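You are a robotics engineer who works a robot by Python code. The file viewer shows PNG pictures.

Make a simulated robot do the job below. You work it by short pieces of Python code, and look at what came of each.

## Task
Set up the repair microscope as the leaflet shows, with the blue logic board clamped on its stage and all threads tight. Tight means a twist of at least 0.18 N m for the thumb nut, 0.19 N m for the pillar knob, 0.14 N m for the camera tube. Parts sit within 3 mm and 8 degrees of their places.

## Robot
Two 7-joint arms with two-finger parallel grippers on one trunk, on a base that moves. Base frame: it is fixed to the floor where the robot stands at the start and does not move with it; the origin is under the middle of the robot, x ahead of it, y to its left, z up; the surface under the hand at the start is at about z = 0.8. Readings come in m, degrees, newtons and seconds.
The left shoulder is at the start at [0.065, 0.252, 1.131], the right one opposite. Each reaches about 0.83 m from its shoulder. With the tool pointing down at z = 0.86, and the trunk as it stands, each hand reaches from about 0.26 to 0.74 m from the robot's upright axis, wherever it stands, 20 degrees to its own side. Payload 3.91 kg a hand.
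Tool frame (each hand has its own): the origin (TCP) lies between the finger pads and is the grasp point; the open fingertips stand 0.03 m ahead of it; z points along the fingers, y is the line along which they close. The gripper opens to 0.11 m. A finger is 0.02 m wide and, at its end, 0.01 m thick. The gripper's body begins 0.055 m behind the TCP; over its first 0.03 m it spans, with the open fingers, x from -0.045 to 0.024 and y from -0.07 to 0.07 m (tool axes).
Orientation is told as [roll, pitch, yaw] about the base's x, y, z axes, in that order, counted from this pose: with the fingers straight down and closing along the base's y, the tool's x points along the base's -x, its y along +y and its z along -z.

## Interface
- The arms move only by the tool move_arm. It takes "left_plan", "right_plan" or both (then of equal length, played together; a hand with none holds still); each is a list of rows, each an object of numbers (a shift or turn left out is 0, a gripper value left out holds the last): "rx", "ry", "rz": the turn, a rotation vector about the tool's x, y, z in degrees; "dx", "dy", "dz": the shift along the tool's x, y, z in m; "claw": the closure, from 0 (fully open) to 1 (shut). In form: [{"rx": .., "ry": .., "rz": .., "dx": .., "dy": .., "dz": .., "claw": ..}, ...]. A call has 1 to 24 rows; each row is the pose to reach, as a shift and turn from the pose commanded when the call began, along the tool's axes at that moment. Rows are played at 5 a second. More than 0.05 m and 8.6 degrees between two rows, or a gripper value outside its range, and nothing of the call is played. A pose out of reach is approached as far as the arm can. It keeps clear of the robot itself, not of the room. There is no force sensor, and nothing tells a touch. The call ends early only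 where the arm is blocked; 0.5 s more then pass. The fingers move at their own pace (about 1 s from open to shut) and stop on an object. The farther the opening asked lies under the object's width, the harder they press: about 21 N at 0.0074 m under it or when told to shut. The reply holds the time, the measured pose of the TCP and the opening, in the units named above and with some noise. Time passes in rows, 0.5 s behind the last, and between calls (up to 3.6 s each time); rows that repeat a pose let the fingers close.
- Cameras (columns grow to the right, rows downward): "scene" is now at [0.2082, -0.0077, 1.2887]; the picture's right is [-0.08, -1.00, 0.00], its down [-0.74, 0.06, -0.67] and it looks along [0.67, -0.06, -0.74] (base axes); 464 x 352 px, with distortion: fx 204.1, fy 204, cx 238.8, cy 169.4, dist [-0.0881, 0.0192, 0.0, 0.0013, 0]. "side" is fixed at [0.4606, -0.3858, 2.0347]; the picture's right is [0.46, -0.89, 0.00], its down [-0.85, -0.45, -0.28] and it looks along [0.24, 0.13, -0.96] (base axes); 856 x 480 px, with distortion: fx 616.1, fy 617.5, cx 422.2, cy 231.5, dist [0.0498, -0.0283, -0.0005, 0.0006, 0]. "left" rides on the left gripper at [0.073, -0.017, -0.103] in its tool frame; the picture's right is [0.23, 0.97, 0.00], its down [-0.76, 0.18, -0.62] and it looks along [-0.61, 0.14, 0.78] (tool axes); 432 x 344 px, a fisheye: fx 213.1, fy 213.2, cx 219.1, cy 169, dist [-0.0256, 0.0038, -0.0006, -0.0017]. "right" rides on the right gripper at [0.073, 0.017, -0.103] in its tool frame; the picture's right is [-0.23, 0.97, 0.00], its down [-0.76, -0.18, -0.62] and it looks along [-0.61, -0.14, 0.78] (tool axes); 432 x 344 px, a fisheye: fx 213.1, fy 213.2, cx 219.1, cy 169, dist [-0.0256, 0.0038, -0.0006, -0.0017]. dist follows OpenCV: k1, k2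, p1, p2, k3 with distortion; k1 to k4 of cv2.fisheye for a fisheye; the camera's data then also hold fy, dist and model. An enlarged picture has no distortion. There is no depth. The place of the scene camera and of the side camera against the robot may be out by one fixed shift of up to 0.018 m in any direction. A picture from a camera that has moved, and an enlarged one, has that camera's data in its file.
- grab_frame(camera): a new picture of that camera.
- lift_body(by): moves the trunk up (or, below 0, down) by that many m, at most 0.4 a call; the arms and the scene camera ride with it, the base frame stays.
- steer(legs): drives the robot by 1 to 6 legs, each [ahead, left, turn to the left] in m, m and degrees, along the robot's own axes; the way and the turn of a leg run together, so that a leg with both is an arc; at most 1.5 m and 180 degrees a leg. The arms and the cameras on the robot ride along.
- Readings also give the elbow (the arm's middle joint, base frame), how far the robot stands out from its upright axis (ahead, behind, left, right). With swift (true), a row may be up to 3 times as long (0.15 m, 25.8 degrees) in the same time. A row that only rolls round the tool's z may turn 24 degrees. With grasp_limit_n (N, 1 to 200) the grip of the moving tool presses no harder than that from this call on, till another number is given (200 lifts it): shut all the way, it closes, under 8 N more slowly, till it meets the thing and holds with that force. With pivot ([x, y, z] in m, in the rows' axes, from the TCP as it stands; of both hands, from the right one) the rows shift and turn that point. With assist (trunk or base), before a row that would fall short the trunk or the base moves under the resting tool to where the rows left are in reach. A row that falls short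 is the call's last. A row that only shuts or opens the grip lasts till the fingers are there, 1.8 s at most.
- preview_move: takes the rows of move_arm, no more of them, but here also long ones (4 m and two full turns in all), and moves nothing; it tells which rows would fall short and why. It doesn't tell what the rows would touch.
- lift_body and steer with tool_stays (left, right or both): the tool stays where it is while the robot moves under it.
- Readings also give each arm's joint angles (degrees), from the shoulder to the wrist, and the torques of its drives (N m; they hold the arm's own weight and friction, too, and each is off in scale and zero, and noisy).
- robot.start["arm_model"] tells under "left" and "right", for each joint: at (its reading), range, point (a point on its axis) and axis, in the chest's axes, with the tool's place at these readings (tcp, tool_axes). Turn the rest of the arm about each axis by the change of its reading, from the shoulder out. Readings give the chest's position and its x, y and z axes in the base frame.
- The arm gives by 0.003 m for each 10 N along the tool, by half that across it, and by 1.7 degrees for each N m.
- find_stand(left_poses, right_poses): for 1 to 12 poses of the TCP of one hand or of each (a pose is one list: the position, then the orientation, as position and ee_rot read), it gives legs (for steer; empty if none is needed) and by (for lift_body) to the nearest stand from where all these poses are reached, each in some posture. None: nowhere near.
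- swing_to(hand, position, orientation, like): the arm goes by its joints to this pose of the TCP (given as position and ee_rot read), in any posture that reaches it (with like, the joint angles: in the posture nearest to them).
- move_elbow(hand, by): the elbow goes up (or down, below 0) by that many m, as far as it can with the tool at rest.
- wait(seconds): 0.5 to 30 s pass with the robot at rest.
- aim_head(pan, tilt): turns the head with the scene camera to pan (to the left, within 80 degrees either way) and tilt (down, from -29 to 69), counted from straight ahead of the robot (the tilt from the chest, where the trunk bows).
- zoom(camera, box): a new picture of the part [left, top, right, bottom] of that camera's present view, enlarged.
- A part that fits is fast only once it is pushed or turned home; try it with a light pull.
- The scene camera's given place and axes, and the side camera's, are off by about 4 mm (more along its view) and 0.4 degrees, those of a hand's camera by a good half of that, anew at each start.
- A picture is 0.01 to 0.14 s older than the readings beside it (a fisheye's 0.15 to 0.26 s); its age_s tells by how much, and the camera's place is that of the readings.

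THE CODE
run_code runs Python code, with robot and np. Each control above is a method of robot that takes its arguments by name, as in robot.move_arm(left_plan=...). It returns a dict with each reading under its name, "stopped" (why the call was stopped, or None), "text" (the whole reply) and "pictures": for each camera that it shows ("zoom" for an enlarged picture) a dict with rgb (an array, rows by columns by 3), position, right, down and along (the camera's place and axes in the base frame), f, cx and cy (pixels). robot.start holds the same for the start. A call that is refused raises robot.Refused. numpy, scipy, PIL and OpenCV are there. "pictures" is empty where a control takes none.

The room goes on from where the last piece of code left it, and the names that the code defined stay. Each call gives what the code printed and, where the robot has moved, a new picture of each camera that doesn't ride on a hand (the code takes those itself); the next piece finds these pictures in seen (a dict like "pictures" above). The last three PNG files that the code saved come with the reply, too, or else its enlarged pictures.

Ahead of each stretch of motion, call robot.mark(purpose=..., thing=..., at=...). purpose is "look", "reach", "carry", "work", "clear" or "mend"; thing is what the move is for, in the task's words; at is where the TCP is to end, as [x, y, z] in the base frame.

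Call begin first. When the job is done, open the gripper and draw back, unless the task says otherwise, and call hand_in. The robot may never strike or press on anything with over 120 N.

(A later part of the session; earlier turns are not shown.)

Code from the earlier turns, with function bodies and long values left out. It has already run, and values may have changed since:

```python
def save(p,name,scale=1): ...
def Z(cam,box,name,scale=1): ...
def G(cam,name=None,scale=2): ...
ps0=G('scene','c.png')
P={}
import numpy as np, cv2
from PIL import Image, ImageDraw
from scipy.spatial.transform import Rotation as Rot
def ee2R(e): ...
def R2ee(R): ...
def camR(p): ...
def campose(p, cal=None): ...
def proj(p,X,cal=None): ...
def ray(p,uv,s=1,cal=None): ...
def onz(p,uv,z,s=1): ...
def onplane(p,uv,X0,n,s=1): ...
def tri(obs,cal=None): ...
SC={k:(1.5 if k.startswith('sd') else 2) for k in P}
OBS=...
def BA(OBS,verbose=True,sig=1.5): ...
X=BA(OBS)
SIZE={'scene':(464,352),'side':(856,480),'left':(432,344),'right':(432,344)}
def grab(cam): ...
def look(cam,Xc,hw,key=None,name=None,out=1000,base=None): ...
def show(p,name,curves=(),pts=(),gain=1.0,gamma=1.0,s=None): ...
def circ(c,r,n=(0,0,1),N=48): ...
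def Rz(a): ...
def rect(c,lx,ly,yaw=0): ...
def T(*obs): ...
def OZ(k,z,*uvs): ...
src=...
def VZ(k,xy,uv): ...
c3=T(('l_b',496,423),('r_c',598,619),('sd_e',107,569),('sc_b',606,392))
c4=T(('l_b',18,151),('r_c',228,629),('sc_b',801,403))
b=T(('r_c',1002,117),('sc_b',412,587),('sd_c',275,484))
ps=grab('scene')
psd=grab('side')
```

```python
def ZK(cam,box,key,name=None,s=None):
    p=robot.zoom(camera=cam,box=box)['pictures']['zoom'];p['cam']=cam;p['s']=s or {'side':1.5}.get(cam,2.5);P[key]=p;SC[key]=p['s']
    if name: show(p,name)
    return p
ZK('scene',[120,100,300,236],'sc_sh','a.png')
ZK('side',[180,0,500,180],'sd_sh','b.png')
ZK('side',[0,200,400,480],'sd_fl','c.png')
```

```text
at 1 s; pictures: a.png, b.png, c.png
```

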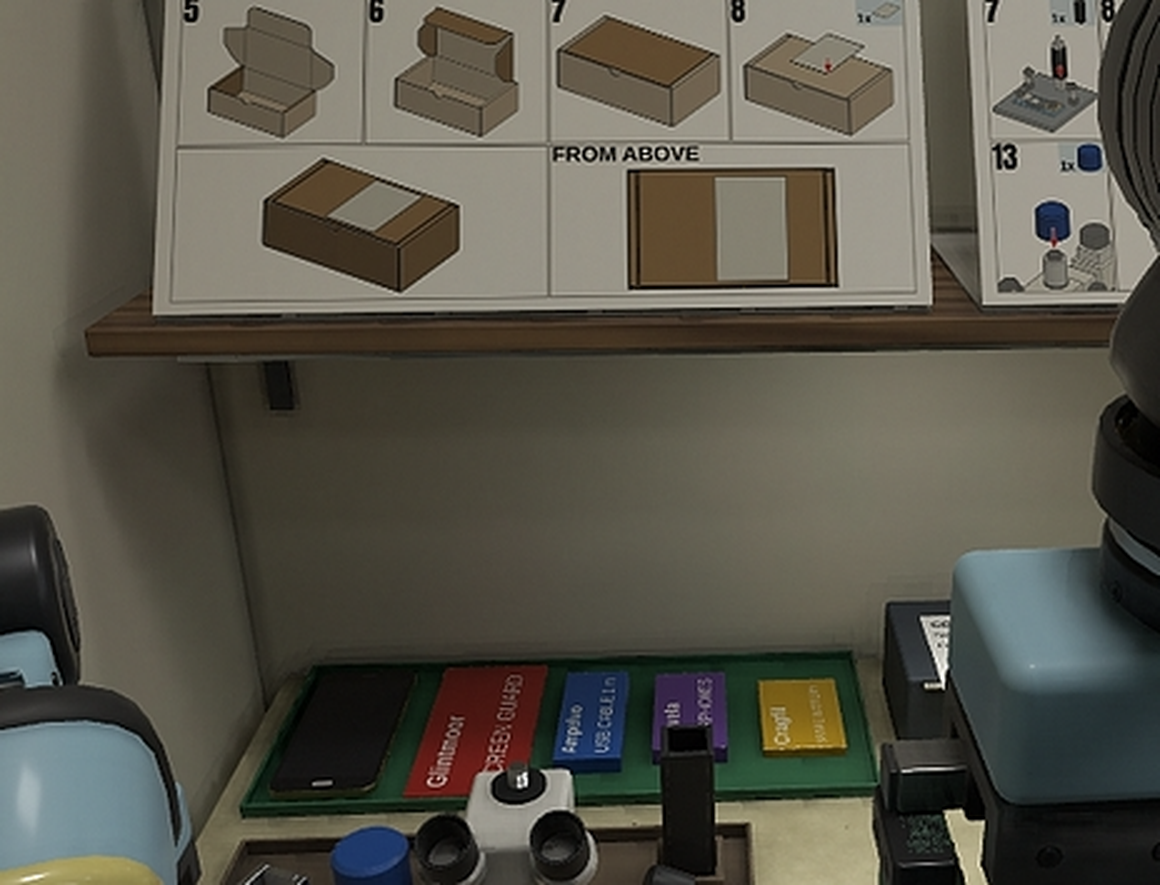

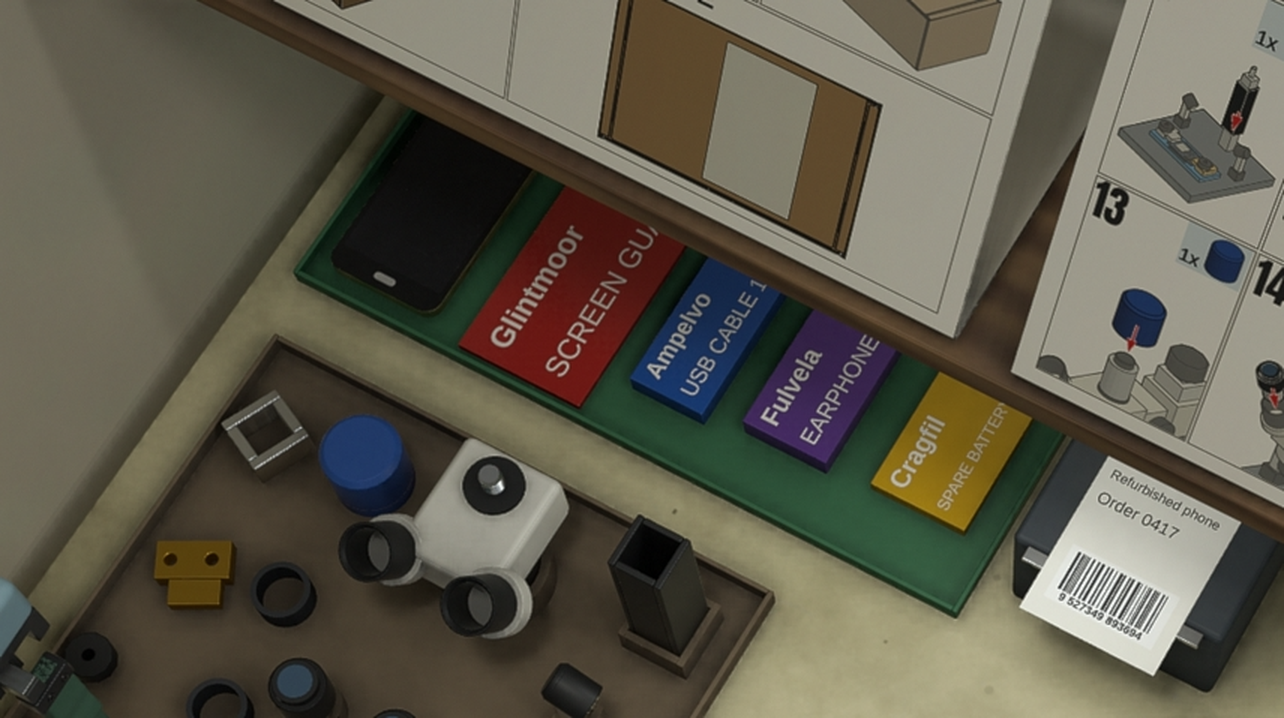

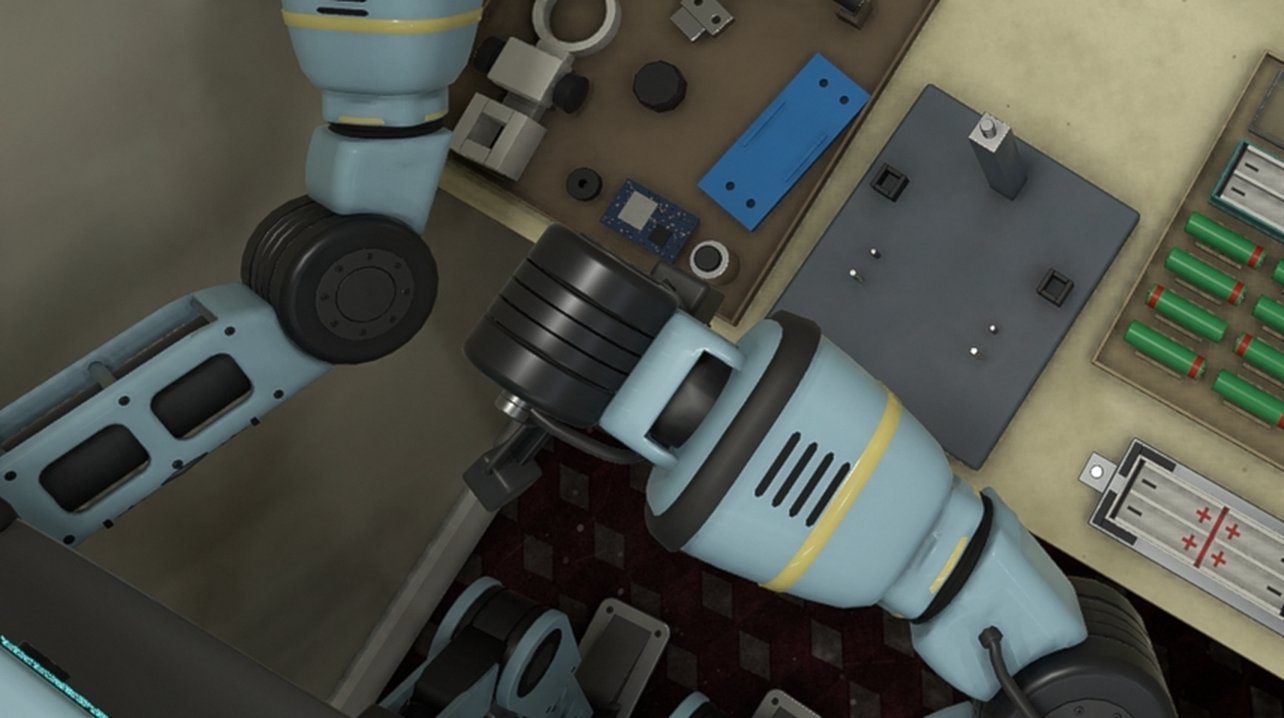

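```python
a=T(('sc_sh',932,304),('sd_sh',955,337)); T(('sc_sh',983,304),('sd_sh',1012,372))
print('shelf front top edge',OZ('sd_sh',a[2]-0.004,(250,0),(960,362),(1284,520)))
print('shelf left corner',OZ('sc_sh',a[2]-0.004,(85,331)),OZ('sc_sh',a[2]-0.024,(88,357)))
print('skirting floor',OZ('sd_fl',0.0,(503,505),(380,695)),'top',OZ('sd_fl',0.08,(465,490),(330,705)))
print('wheel',OZ('sd_fl',0.2,(490,580),(575,640)),OZ('sd_fl',0.1,(610,598),(668,625)))
P['sc_full0']=ps0;ps0['cam']='scene';SC['sc_full0']=2
print('skirt in scene',OZ('sc_full0',0.0,(352,590),(343,700)))
t,d=ray(P['sc_sh'],(208,370),2.5);print('corner ray',[t+d*(x-t[0])/d[0] for x in (1.07,1.1,1.13)])
print('table back',OZ('sc_sh',0.8,(300,672),(865,655)))
print('table left',OZ('sd_sh',0.8,(385,95),(30,595)))
```

```text
[ 0.8869 -0.1475  1.1476] [0.98 0.98]
[ 0.8833 -0.1749  1.1481] [0.76 0.76]
shelf front top edge [[ 0.8907  0.1838  1.1436]
 [ 0.8795 -0.1543  1.1436]
 [ 0.8775 -0.2974  1.1436]]
shelf left corner [[0.8824 0.3004 1.1436]] [[0.9014 0.3104 1.1236]]
skirting floor [[ 0.1205  0.3324  0.    ]
 [-0.1302  0.3393  0.    ]] top [[ 0.127   0.3536  0.08  ]
 [-0.1426  0.3552  0.08  ]]
wheel [[0.0805 0.2298 0.2   ]
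 [0.0715 0.1132 0.2   ]] [[0.1077 0.1298 0.1   ]
 [0.1137 0.0549 0.1   ]]
skirt in scene [[0.4486 0.3322 0.    ]
 [0.1996 0.3308 0.    ]]
corner ray [array([1.07  , 0.3115, 1.0605]), array([1.1   , 0.3226, 1.0509]), array([1.13  , 0.3337, 1.0412])]
table back [[ 1.1046  0.2941  0.8   ]
 [ 1.0959 -0.1511  0.8   ]]
table left [[1.0431 0.3025 0.8   ]
 [0.6923 0.3104 0.8   ]]
at 1 s; pictures: none, as the robot has not moved
```

```python
poses=[[0.82,0.24,0.835,0,-25,0],[0.82,-0.006,0.905,0,-50,0],[0.485,0.066,0.833,0,0,90],[0.523,-0.16,0.85,0,0,86],[0.511,-0.212,0.87,0,0,0],[0.638,-0.168,1.03,0,0,0],[0.53,-0.16,1.09,0,0,0],[0.675,0.257,0.833,0,0,0],[0.63,-0.168,1.11,0,-50,0]]
print(ee2R([0,-25,0])[:,2])
r=robot.find_stand(left_poses=poses);print(r['text'])
r=robot.preview_move(left_plan=[{'dx':0.1,'dy':-0.2,'dz':-0.05}]);print(r['text'])
print('cabinet'); T(('sc_full0',810,262),('sd_full',612,344))
print(OZ('sc_full0',0.0,(690,560),(722,655)))
```

```text
[ 0.4226  0.     -0.9063]
legs: [[0.075, -0.075, 0.0], [0.0, 0.0, -30.0]]
by: 0.0
left hand would fall short: row 1 (row 1: the arm would meet the robot's body; short by 0.23 m and 0.0 degrees; another posture of the arm reaches the last pose; with assist the robot looks for a place from which the rows are in reach)
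cabinet
[ 0.7168 -0.6385  0.8734] [0.42 0.42]
[[ 0.443  -0.6504  0.    ]
 [ 0.2064 -0.6435  0.    ]]
at 1 s; pictures: scene, side
```

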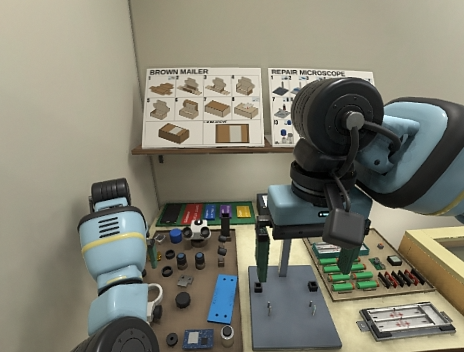

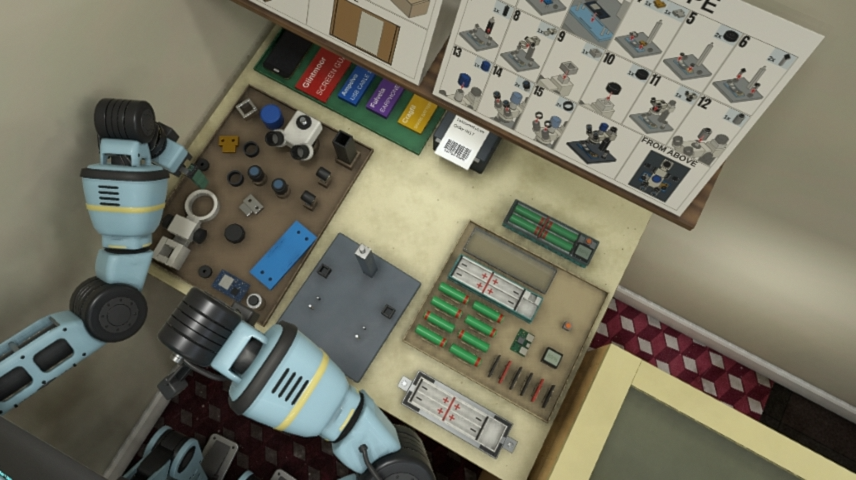

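```python
src=r'''
AM=robot.start['arm_model']
def fk(hand,q,cp,cR):
    m=AM[hand];R=np.eye(3);t=np.zeros(3);pts=[];axs=[]
    for i in range(7):
        a=np.array(m['axis'][i]);a=a/np.linalg.norm(a);p=np.array(m['point'][i])
        pts.append(cR@(R@p+t)+cp);axs.append(cR@R@a)
        Ri=Rot.from_rotvec(a*np.radians(q[i]-m['at'][i])).as_matrix()
        t=R@(p-Ri@p)+t;R=R@Ri
    A=np.array(m['tool_axes']).T
    return cR@(R@np.array(m['tcp'])+t)+cp,cR@R@A,np.array(pts),np.array(axs)
def chest(r): return np.array(r['chest position']),np.array(r['chest axes']).T
def ik(hand,p,R,cp,cR,q0,elbow=None,w=0.02,it=60):
    lo,hi=np.array(AM[hand]['range']).T;q=np.clip(np.array(q0,float),lo,hi)
    for k in range(it):
        x,Rm,pts,ax=fk(hand,q,cp,cR)
        e=np.r_[p-x,0.3*Rot.from_matrix(R@Rm.T).as_rotvec()]
        J=np.vstack([np.cross(ax,x-pts).T,0.3*ax.T])
        if elbow is not None and k<it-12:
            Je=np.cross(ax,pts[3]-pts).T;Je[:,3:]=0
            J=np.vstack([J,w*Je]);e=np.r_[e,w*(np.array(elbow)-pts[3])]
        free=np.ones(7,bool)
        for _ in range(3):
            Jf=J*free;dq=np.degrees(np.linalg.solve(Jf.T@Jf+1e-5*np.eye(7),Jf.T@e))
            bad=((q<=lo+1e-6)&(dq<0))|((q>=hi-1e-6)&(dq>0))
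            if not (bad&free).any():break
            free&=~bad
        dq*=min(1,15/max(1e-9,np.abs(dq).max()));q=np.clip(q+dq,lo,hi)
    x,Rm,pts,ax=fk(hand,q,cp,cR)
    return q,np.linalg.norm(p-x),np.degrees(Rot.from_matrix(R@Rm.T).magnitude()),pts[3]
'''
open('lib3.py','w').write(src); exec(src)
s=robot.start;cp,cR=chest(s)
print(fk('left',s['left_joint angles'],cp,cR)[:2]); print(fk('right',s['right_joint angles'],cp,cR)[:2])
PS={'collar':[0.82,0.24,0.835,0,-25,0],'collar0':[0.828,0.24,0.835,0,0,0],'sleeve':[0.82,-0.006,0.905,0,-50,0],'board':[0.485,0.066,0.833,0,0,90],'plate':[0.58,0.0,0.833,0,0,-12],'stage':[0.523,-0.16,0.85,0,0,86],'nutR':[0.511,-0.212,0.87,0,0,0],'knob':[0.638,-0.168,1.03,0,0,0],'cam':[0.53,-0.16,1.09,0,0,0],'nut2':[0.675,0.257,0.833,0,0,0],'slv2':[0.63,-0.168,1.11,0,-50,0],'arm':[0.53,0.21,0.85,0,0,0]}
def test(cp,cR):
    for n,v in PS.items():
        sh=cp+cR@[0.02,0.252,0]
        q,e,a,el=ik('left',np.array(v[:3]),ee2R(v[3:]),cp,cR,[50,30,-30,80,50,-80,0],elbow=sh+[0.1,0.12,-0.3])
        print(n,np.round(q),round(e*1000,1),round(a,1),np.round(el,2))
print('bowed');test(cp+[0.15,-0.18,0],cR)
print('up');test(np.array([0.17,-0.18,1.26]),np.eye(3))
```

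```text
(array([0.6309, 0.251 , 0.9234]), array([[-1.    ,  0.0013,  0.0006],
       [ 0.0013,  1.    , -0.0011],
       [-0.0007, -0.0011, -1.    ]]))
(array([ 0.419 , -0.1103,  1.1196]), array([[-1.    ,  0.0022, -0.0003],
       [ 0.0022,  1.    ,  0.0005],
       [ 0.0003,  0.0005, -1.    ]]))
bowed
collar [ 70.  22.  -2.  68.  21. -86.  -7.] 0.0 0.0 [0.45 0.19 0.92]
collar0 [101.  17. -13.  14.  17. -88. -13.] 1.2 0.1 [0.53 0.16 1.07]
sleeve [ 65.  13. -27.  95.   5. -78.  28.] 0.0 0.0 [0.44 0.13 0.89]
board [  46.   46.  -32.  137.   55. -115.  149.] 0.0 0.0 [0.32 0.3  0.91]
plate [  64.   32.  -45.  117.   53. -115.   46.] 0.0 0.0 [0.41 0.23 0.91]
stage [  77.   13.  -66.  115.   56. -115.  171.] 0.0 0.0 [0.47 0.12 0.93]
nutR [  82.    5.  -69.  110.   59. -115.   92.] 0.0 0.0 [0.49 0.07 0.94]
knob [ 109.    9.  -63.   90.   81. -115.   77.] 0.0 0.0 [0.55 0.1  1.09]
cam [ 117.   12.  -63.  110.  100. -115.  100.] 0.0 0.0 [0.55 0.12 1.15]
nut2 [  59.   35.   -7.   87.   38. -115.    4.] 0.0 0.0 [0.39 0.26 0.91]
slv2 [ 116.   13.  -70.  120.   46. -115.   87.] 0.0 0.0 [0.55 0.12 1.13]
arm [  34.   51.   -2.  124.   58. -115.   30.] 0.0 0.0 [0.27 0.33 0.92]
up
collar [ 48.  19.  -9.  35.  24. -59. -12.] 0.0 0.0 [0.44 0.18 1.07]
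collar0 [ 61.  18. -26.  20.  28. -80. -10.] 60.0 4.3 [0.48 0.16 1.13]
sleeve [ 34.  12. -33.  75.   1. -56.  34.] 0.0 0.0 [0.4  0.12 1.  ]
board [   1.   29.  -23.  119.   28. -106.  123.] 0.0 0.0 [0.22 0.22 0.96]
plate [  21.   19.  -34.   99.   28. -105.   24.] 0.0 0.0 [0.33 0.17 0.97]
stage [  28.    8.  -55.   99.   28. -107.  146.] 0.0 0.0 [0.36 0.09 0.97]
nutR [  31.    1.  -59.   96.   28. -110.   65.] 0.0 0.0 [0.37 0.05 0.98]
knob [  60.    5.  -55.   86.   54. -115.   63.] 0.0 0.0 [0.49 0.08 1.11]
cam [  70.   13.  -65.  111.   77. -115.   91.] 0.0 0.0 [0.5  0.12 1.16]
nut2 [ 31.  21.   1.  66.  18. -98. -10.] 0.0 0.0 [0.37 0.19 1.01]
slv2 [  39.   -1.  -48.  118.   -9. -112.   44.] 0.0 0.0 [0.42 0.04 1.02]
arm [   3.   19.    9.  107.   20. -112.   -3.] 0.0 0.0 [0.24 0.19 0.95]
at 1 s; pictures: none, as the robot has not moved
```

```python
p=ZK('side',[90,340,350,480],'sd_b2'); show(p,'a.png',gamma=0.6)
p=ZK('right',[60,0,380,100],'r_fl'); show(p,'b.png',gamma=0.6)
p=ZK('left',[110,0,400,110],'l_fl'); show(p,'c.png',gamma=0.7)
```

```text
at 1 s; pictures: a.png, b.png, c.png
```

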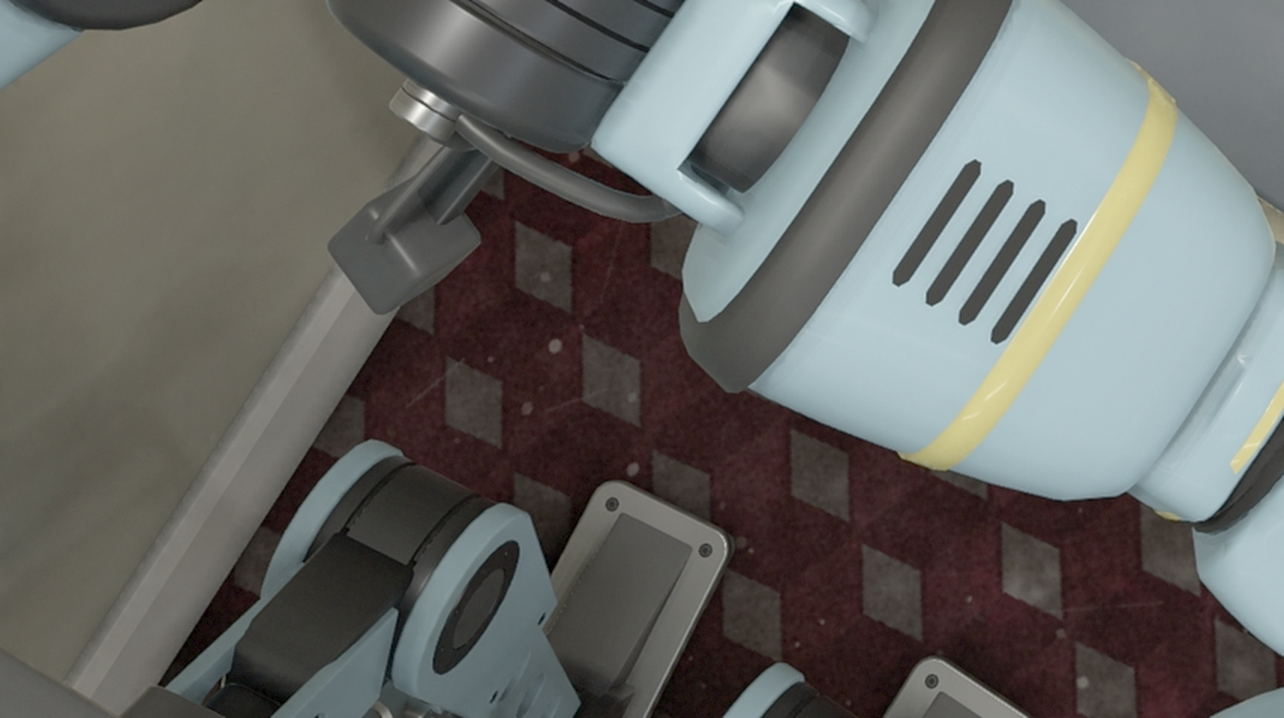

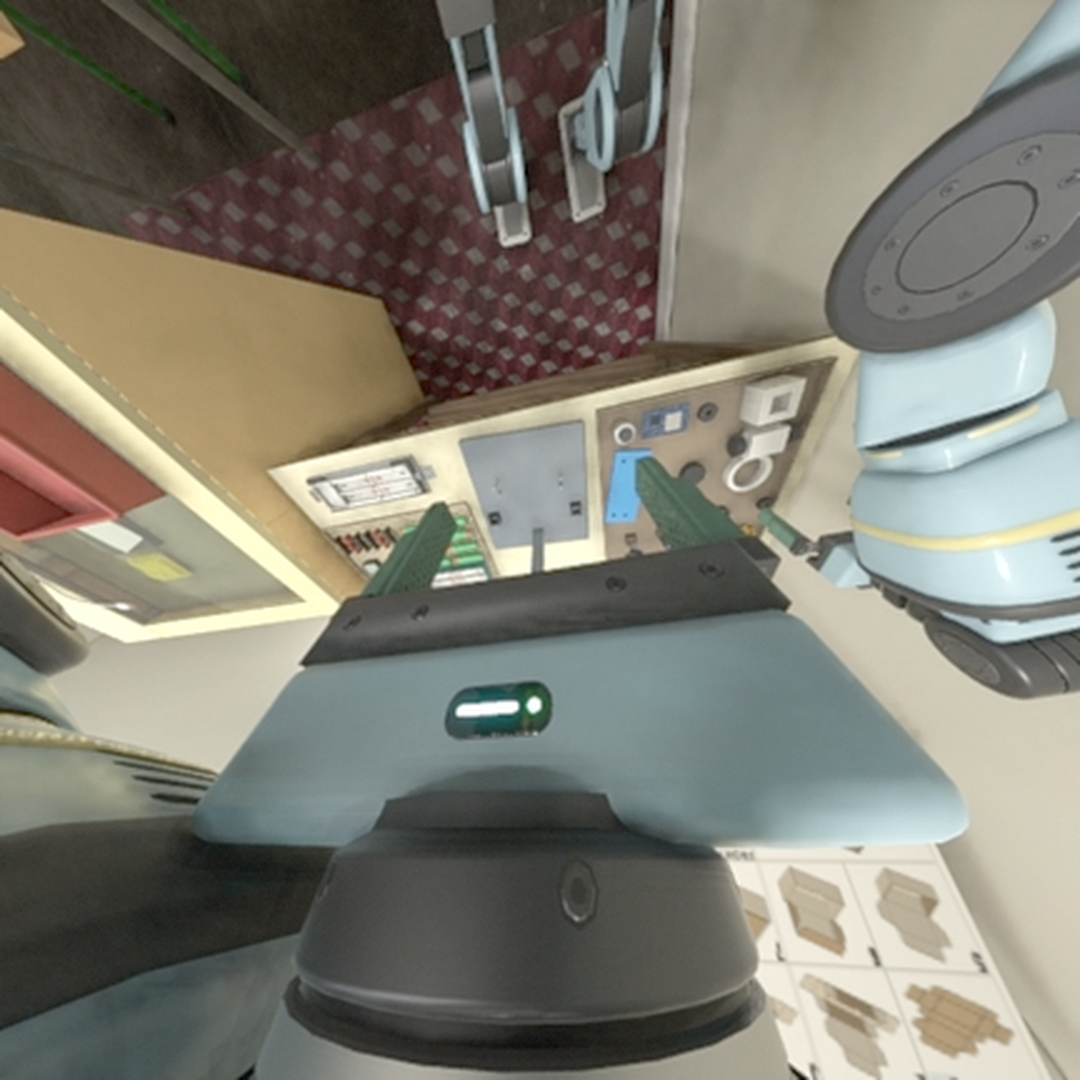

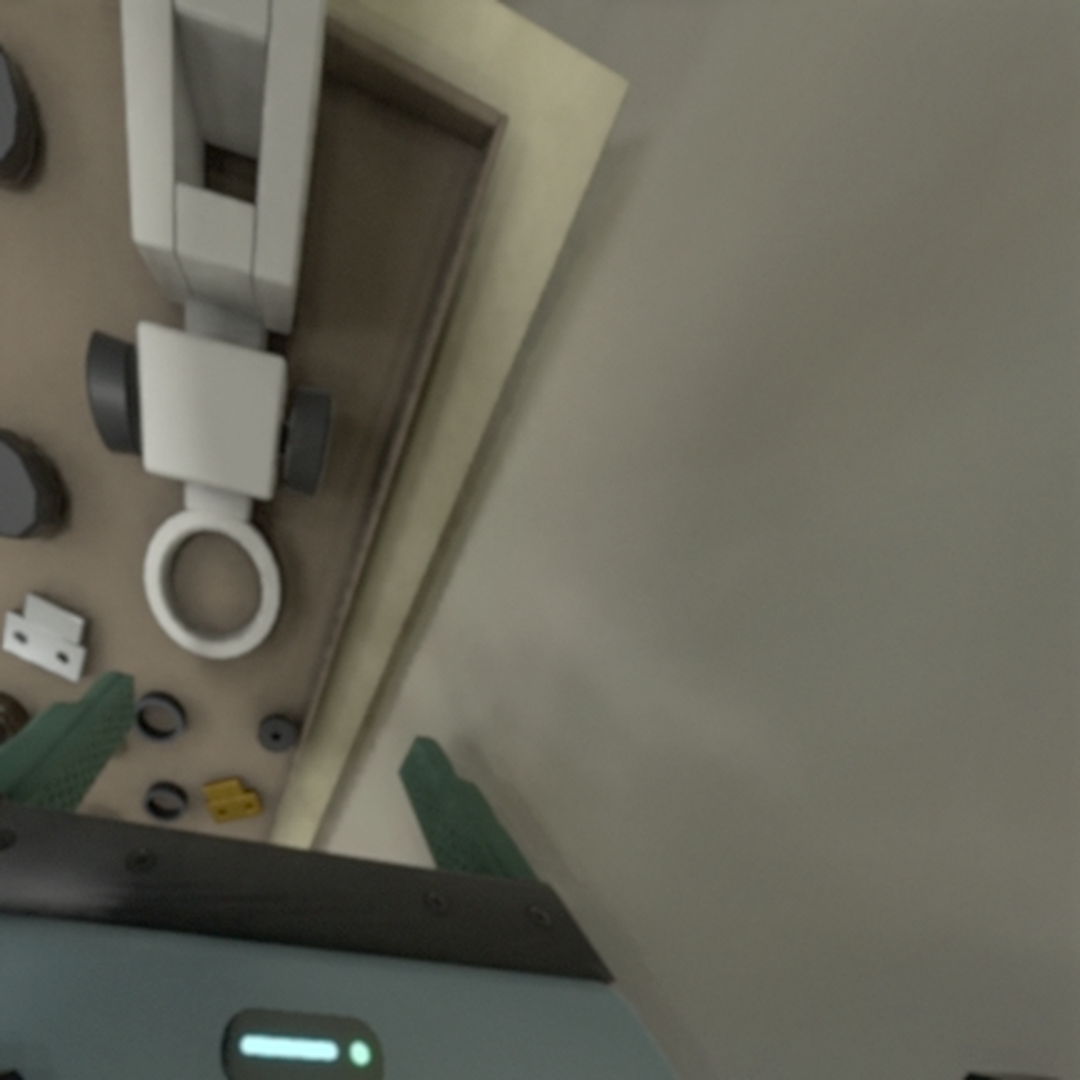

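```python
src=r'''
LAST={'r':robot.start}
CMD={}
def meas(h,r=None):
    r=r or LAST['r']; return np.array(r[h+'_position'],float),ee2R(r[h+'_ee_rot'])
def sync(h=None):
    for k in ([h] if h else ['left','right']): CMD[k]=meas(k)
def brief(r,hs=('left',)):
    LAST['r']=r
    for h in hs:
        print(h,'t',r['time'],'pos',r[h+'_position'],'rot',r[h+'_ee_rot'],'w',r[h+'_width'],'\n  q',r[h+'_joint angles'],'tq',r[h+'_joint torques'],'elb',r[h+'_elbow'])
    if r['stopped']: print('STOPPED',r['stopped'])
'''
open('lib3.py','a').write(src); exec(src)
robot.mark(purpose='reach',thing='stage plate',at=[0.6284,0.253,0.923])
r=robot.steer(legs=[[0.20,-0.18,0]],tool_stays='left');print(r['text']);LAST['r']=r
```

```text
time: 1.8
left_position: [0.6284, 0.253, 0.923]
left_ee_rot: [0.0, 0.0, 0.0]
left_width: 0.1099
left_joint angles: [89.2, -19.6, 34.1, 67.6, -43.6, -115.1, -23.5]
left_joint torques: [17.01, -1.59, -4.51, 4.46, 0.29, 0.21, 0.11]
left_elbow: [0.3584, 0.1548, 1.003]
right_position: [0.4182, -0.1099, 1.1205]
right_ee_rot: [0.1, 0.1, -0.1]
right_width: 0.1101
right_joint angles: [123.8, 28.1, -65.4, 109.1, -74.4, 113.8, -94.3]
right_joint torques: [16.17, -0.91, 6.43, 2.17, -0.04, 0.05, -0.04]
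right_elbow: [0.3691, -0.3852, 1.1786]
trunk travel left (down, up): [-0.395, 0.12]
robot x, y, heading: [-0.0019, 0.0002, -0.1]
stands out: [0.68, 0.293, 0.322, 0.456]
chest position: [0.0479, -0.0004, 1.1402]
chest axes: [[0.8887, 0.0, -0.4586], [0.0, 1.0, 0.0], [0.4586, 0.0, 0.8887]]
head pan, tilt: [-4.8, 22.0]
cut short: leg 1
at 2 s; pictures: scene, side
```

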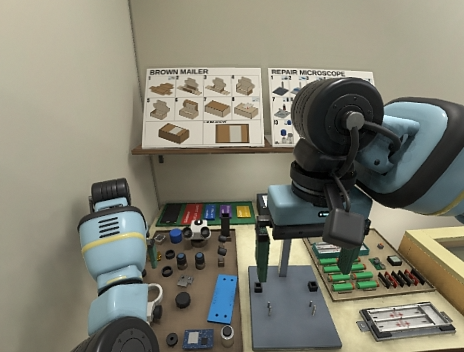

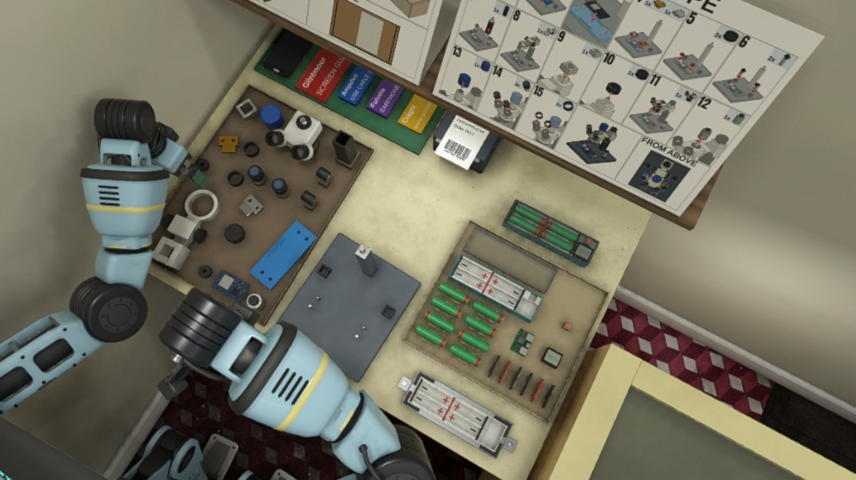

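```python
robot.mark(purpose='reach',thing='stage plate',at=[0.6284,0.073,0.923])
r=robot.steer(legs=[[0.0,-0.18,0]]);brief(r,('left','right'));print(r['robot x, y, heading'])
r=robot.lift_body(by=0.12,tool_stays='both');print(r['text']);LAST['r']=r
```

```text
left t 4.3 pos [0.629, 0.0715, 0.9235] rot [0.0, 0.0, 0.1] w 0.1099 
  q [89.2, -19.5, 34.1, 67.6, -43.6, -115.1, -23.5] tq [17.1, -1.72, -4.71, 4.44, 0.26, 0.21, 0.13] elb [0.3583, -0.0229, 1.0043]
right t 4.3 pos [0.4178, -0.2898, 1.1196] rot [0.1, -0.1, 0.1] w 0.1101 
  q [123.8, 28.0, -65.4, 109.1, -74.4, 113.8, -94.3] tq [16.48, -0.73, 6.43, 2.18, -0.06, 0.01, -0.04] elb [0.369, -0.5659, 1.1771]
[-0.0015, -0.1797, 0.3]
time: 6.7
left_position: [0.6301, 0.0721, 0.9211]
left_ee_rot: [0.0, 0.1, 0.2]
left_width: 0.1099
left_joint angles: [75.9, -10.6, 40.7, 33.3, -40.6, -90.6, -11.4]
left_joint torques: [18.18, -1.06, -2.89, 5.07, 0.36, 0.12, 0.09]
left_elbow: [0.3237, 0.0313, 1.1284]
left hand out of reach, approached as far as the arm can: row 1
right_position: [0.418, -0.2889, 1.1184]
right_ee_rot: [0.0, 0.2, 0.1]
right_width: 0.1101
right_joint angles: [99.8, 30.5, -78.9, 106.3, -87.3, 100.5, -103.8]
right_joint torques: [17.69, -0.47, 7.49, 3.76, 0.02, 0.12, -0.01]
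right_elbow: [0.3189, -0.574, 1.2526]
trunk travel left (down, up): [-0.501, 0.013]
robot x, y, heading: [-0.0015, -0.18, 0.3]
stands out: [0.675, 0.28, 0.322, 0.461]
chest position: [-0.0048, -0.1816, 1.2516]
chest axes: [[0.9834, 0.0024, -0.1816], [-0.0024, 1.0, 0.0001], [0.1816, 0.0004, 0.9834]]
head pan, tilt: [-4.8, 22.0]
at 7 s; pictures: scene, side
```

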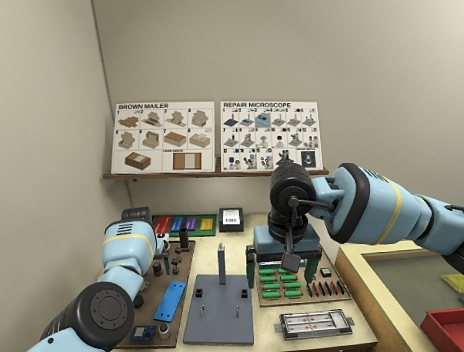

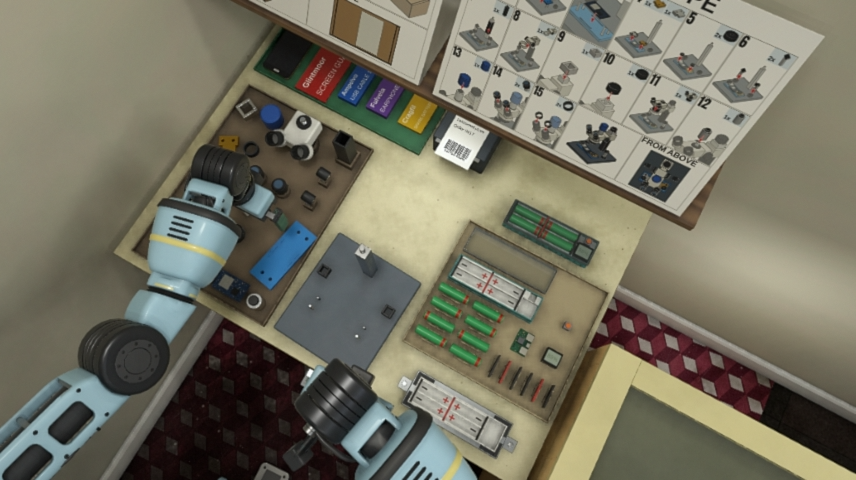

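```python
ZK('scene',[218,100,322,176],'lf1','a.png',s=3.5)
ZK('scene',[250,106,320,159],'lf2','b.png',s=3.5)
p=ZK('side',[625,135,705,215],'lf3','c.png',s=2)
```

```text
at 7 s; pictures: a.png, b.png, c.png
```

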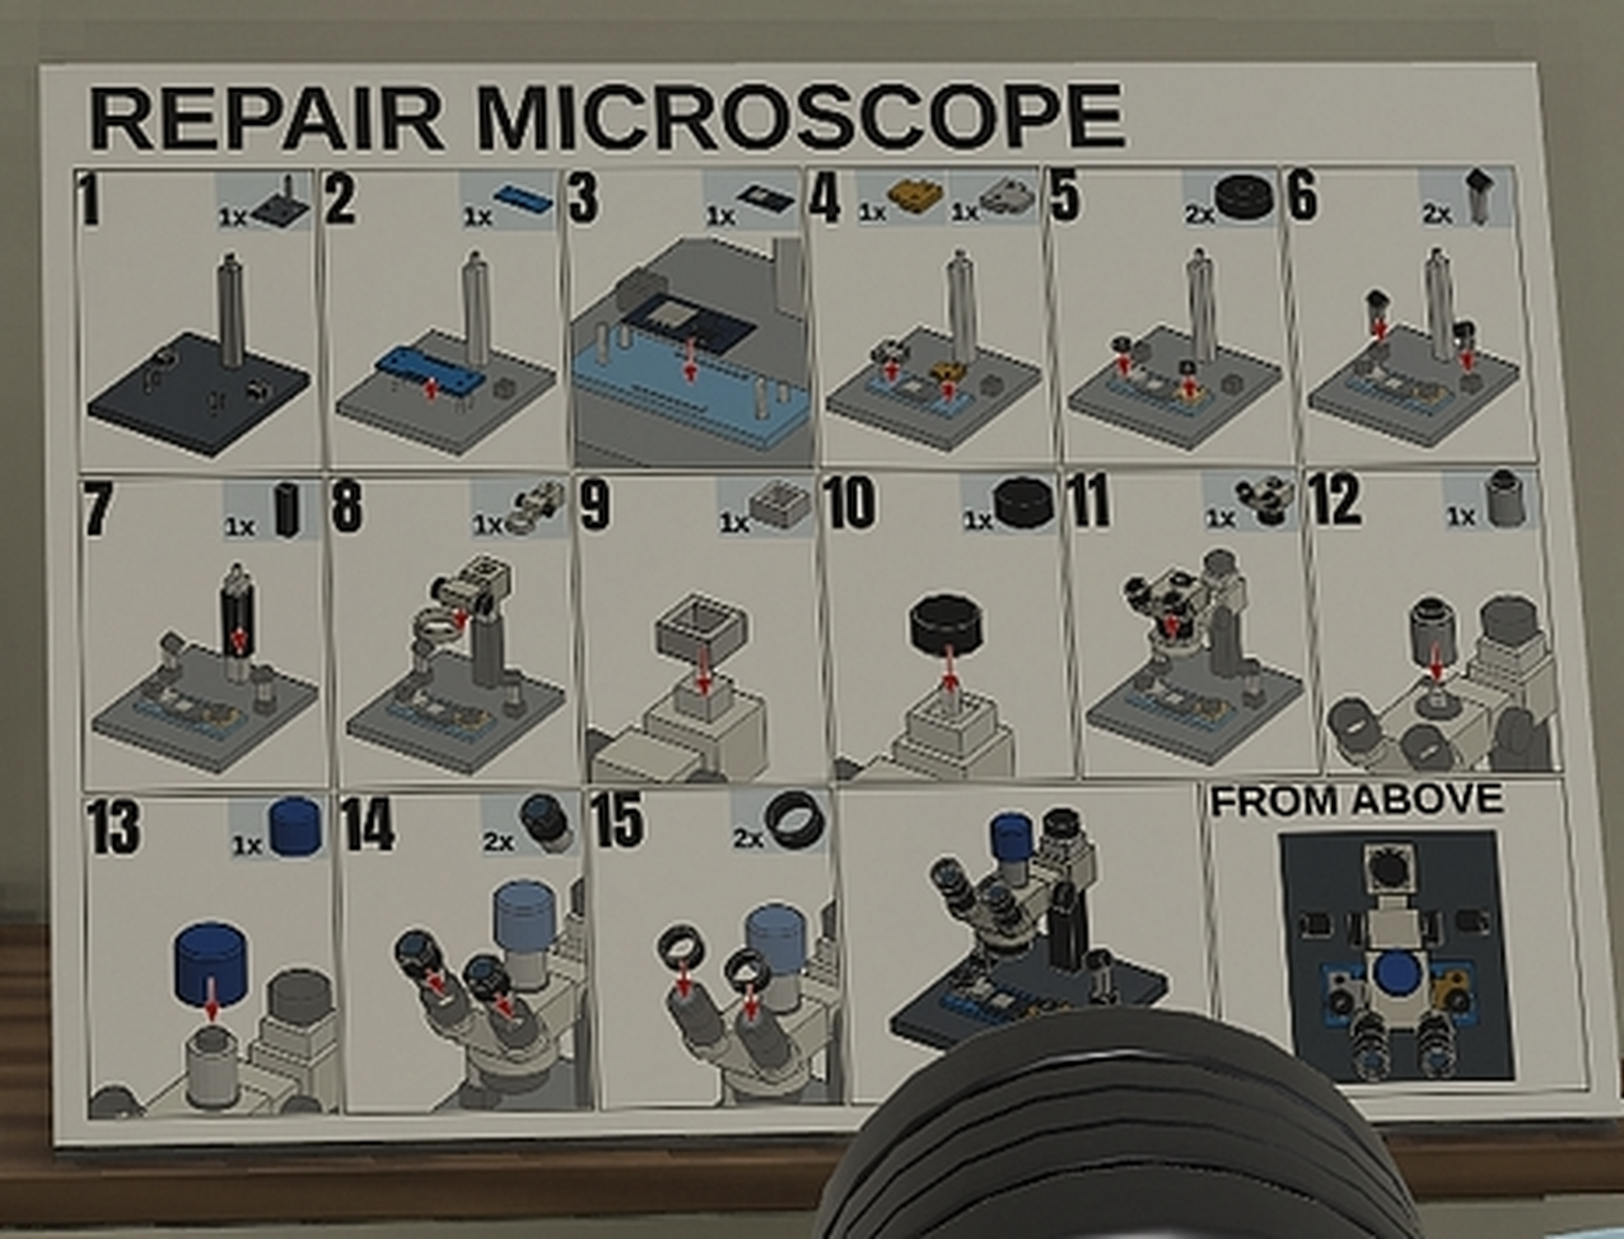

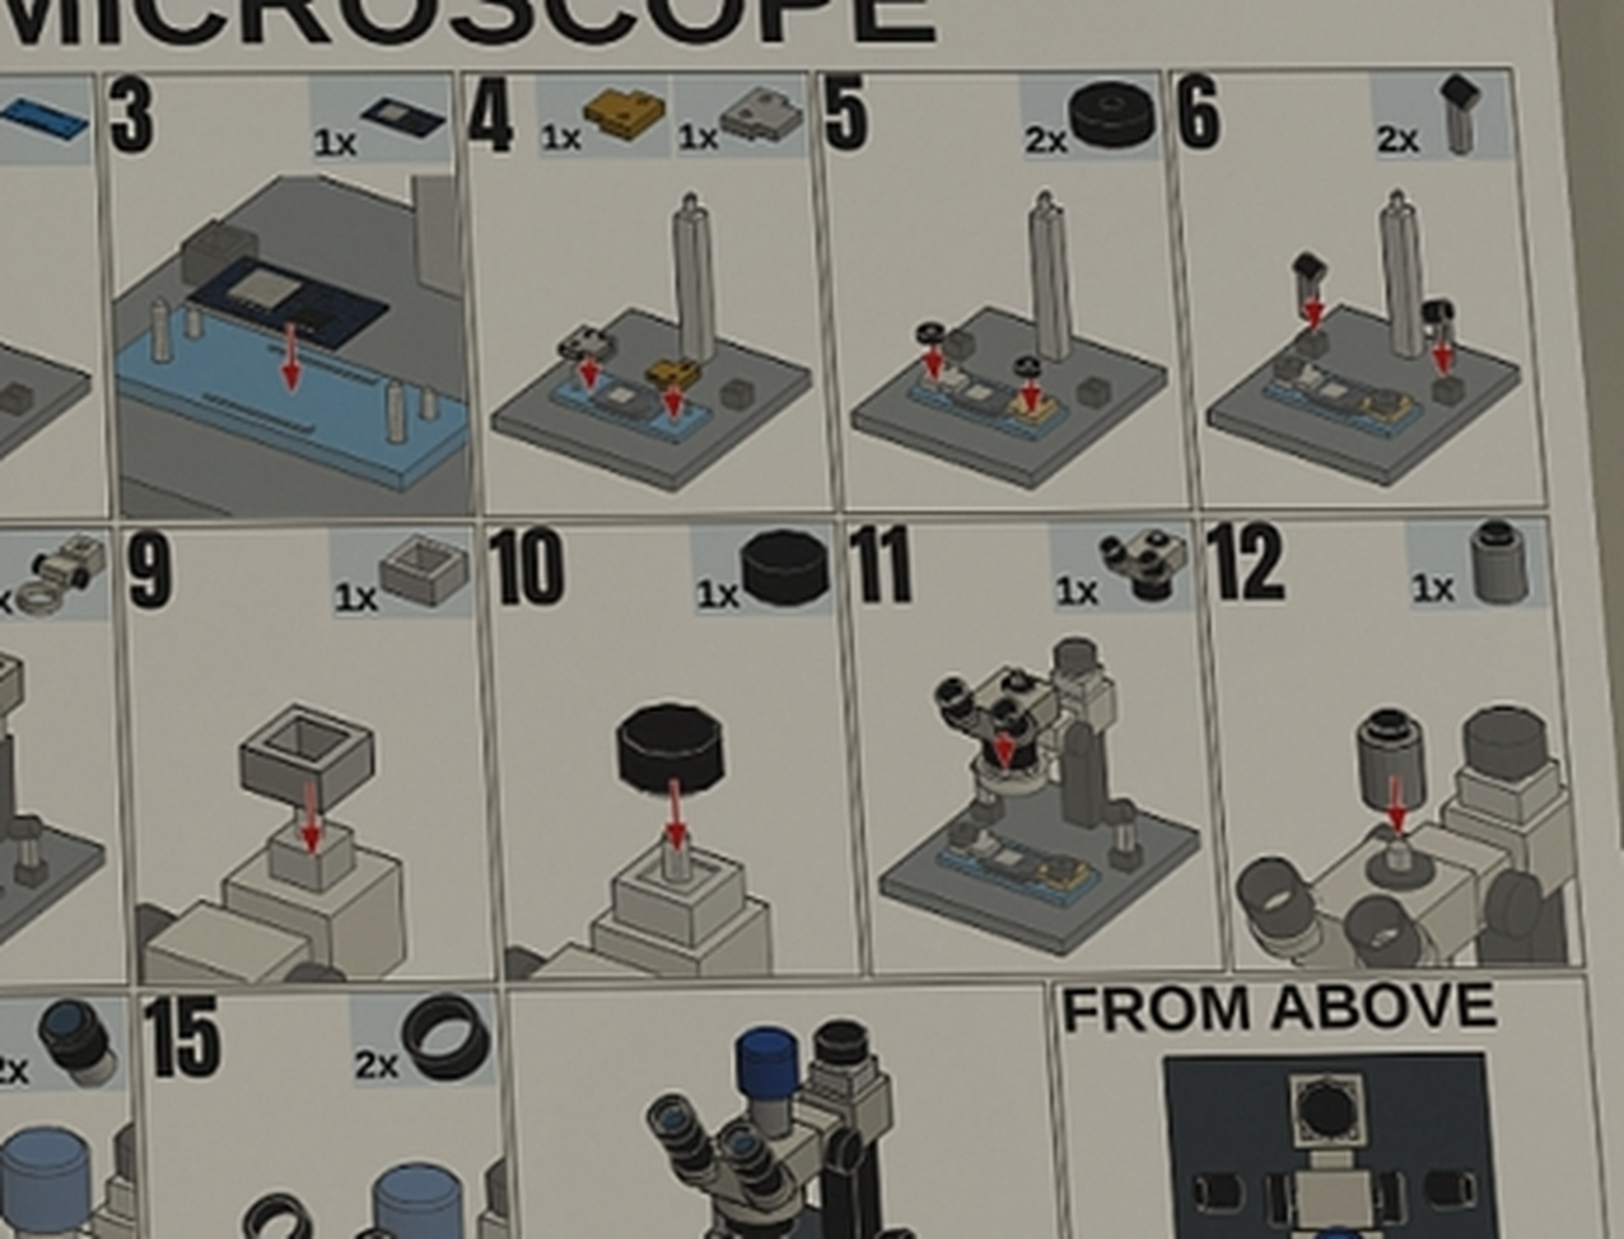

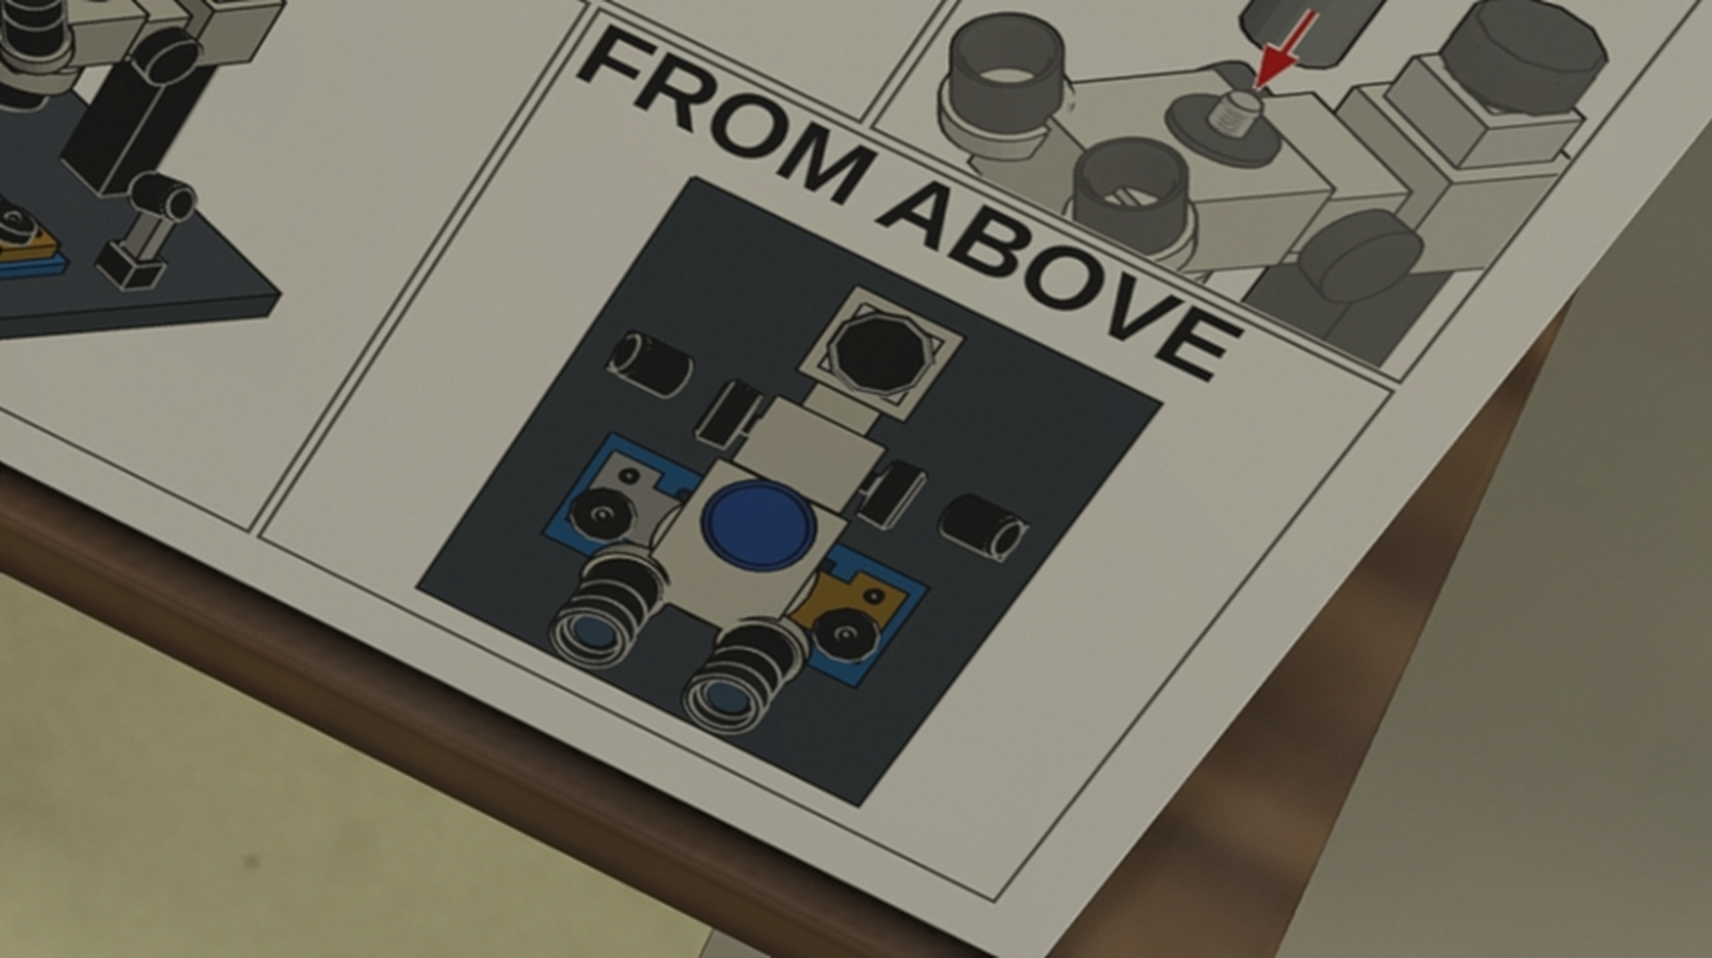

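```python
robot.mark(purpose='reach',thing='stage plate',at=[0.63,0.072,0.921])
r=robot.steer(legs=[[0.22,0.0,0]],tool_stays='left');print(r['text']);LAST['r']=r
```

```text
time: 8.3
left_position: [0.6272, 0.0718, 0.9215]
left_ee_rot: [0.0, 0.1, 0.1]
left_width: 0.1099
left_joint angles: [67.6, -17.0, 39.2, 53.9, -41.4, -98.0, -18.6]
left_joint torques: [17.1, -1.92, -4.34, 4.94, 0.28, 0.16, 0.14]
left_elbow: [0.3335, -0.0073, 1.0935]
right_position: [0.4495, -0.2898, 1.1187]
right_ee_rot: [0.0, 0.1, 0.1]
right_width: 0.1101
right_joint angles: [99.9, 30.5, -78.8, 106.4, -87.3, 100.6, -103.8]
right_joint torques: [17.54, -1.03, 7.33, 3.44, -0.03, 0.09, -0.04]
right_elbow: [0.3501, -0.5756, 1.2512]
trunk travel left (down, up): [-0.501, 0.014]
robot x, y, heading: [0.0316, -0.185, -0.1]
stands out: [0.644, 0.28, 0.322, 0.461]
chest position: [0.0275, -0.1821, 1.2517]
chest axes: [[0.9833, 0.0024, -0.1819], [-0.0024, 1.0, 0.0], [0.1819, 0.0004, 0.9833]]
head pan, tilt: [-4.8, 22.0]
cut short: leg 1
at 8 s; pictures: scene, side
```

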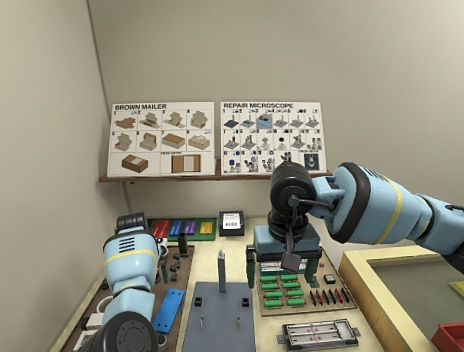

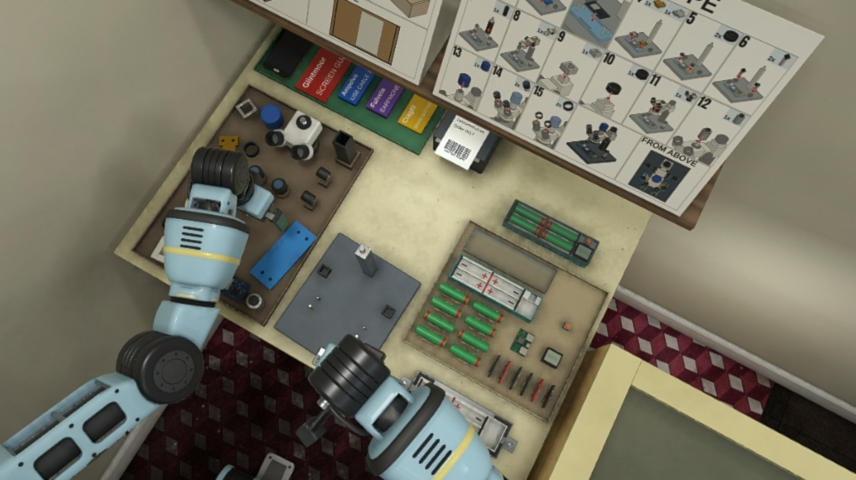

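```python
r=LAST['r'];cp,cR=chest(r);q0=np.array(r['left_joint angles'])
tp=np.array([0.58,0.01,0.925]);tR=ee2R([0,0,-11.6])
q,e,a,el=ik('left',tp,tR,cp,cR,[50,20,-30,70,30,-95,20],elbow=[0.3,0.18,1.08]);print(q,e,a,el)
for s in np.linspace(0,1,9):
    x,Rm,pts,ax=fk('left',q0+(q-q0)*s,cp,cR);print(round(s,2),x,R2ee(Rm).round(1),pts[3])
```

```text
[ 65.6044  21.3795 -51.2667  72.0686  51.4195 -99.7733  24.24  ] 1.632576640497973e-16 2.1514157428599976e-14 [0.3183 0.1702 1.0813]
0.0 [0.6285 0.0718 0.9222] [0.1 0.  0.2] [ 0.3313 -0.0085  1.0917]
0.12 [0.6563 0.0859 0.9615] [ 0.7 -7.6  2.4] [0.3361 0.0141 1.0908]
0.25 [0.6758 0.0876 0.9957] [  0.9 -13.9   2.7] [0.339  0.0363 1.0898]
0.38 [0.6862 0.0783 1.0199] [  0.9 -18.1   1.2] [0.34   0.0583 1.0887]
0.5 [0.6871 0.0613 1.0303] [  0.9 -19.9  -1.5] [0.3394 0.0803 1.0873]
0.62 [0.6777 0.041  1.0245] [  1.  -19.   -4.8] [0.3369 0.1023 1.0858]
0.75 [0.6572 0.0227 1.0029] [  0.8 -15.3  -8. ] [0.3326 0.1246 1.0841]
0.88 [0.6248 0.0111 0.9681] [  0.5  -8.9 -10.4] [0.3264 0.1472 1.0826]
1.0 [0.58  0.01  0.925] [ -0.    0.  -11.6] [0.3183 0.1702 1.0813]
at 8 s; pictures: none, as the robot has not moved
```

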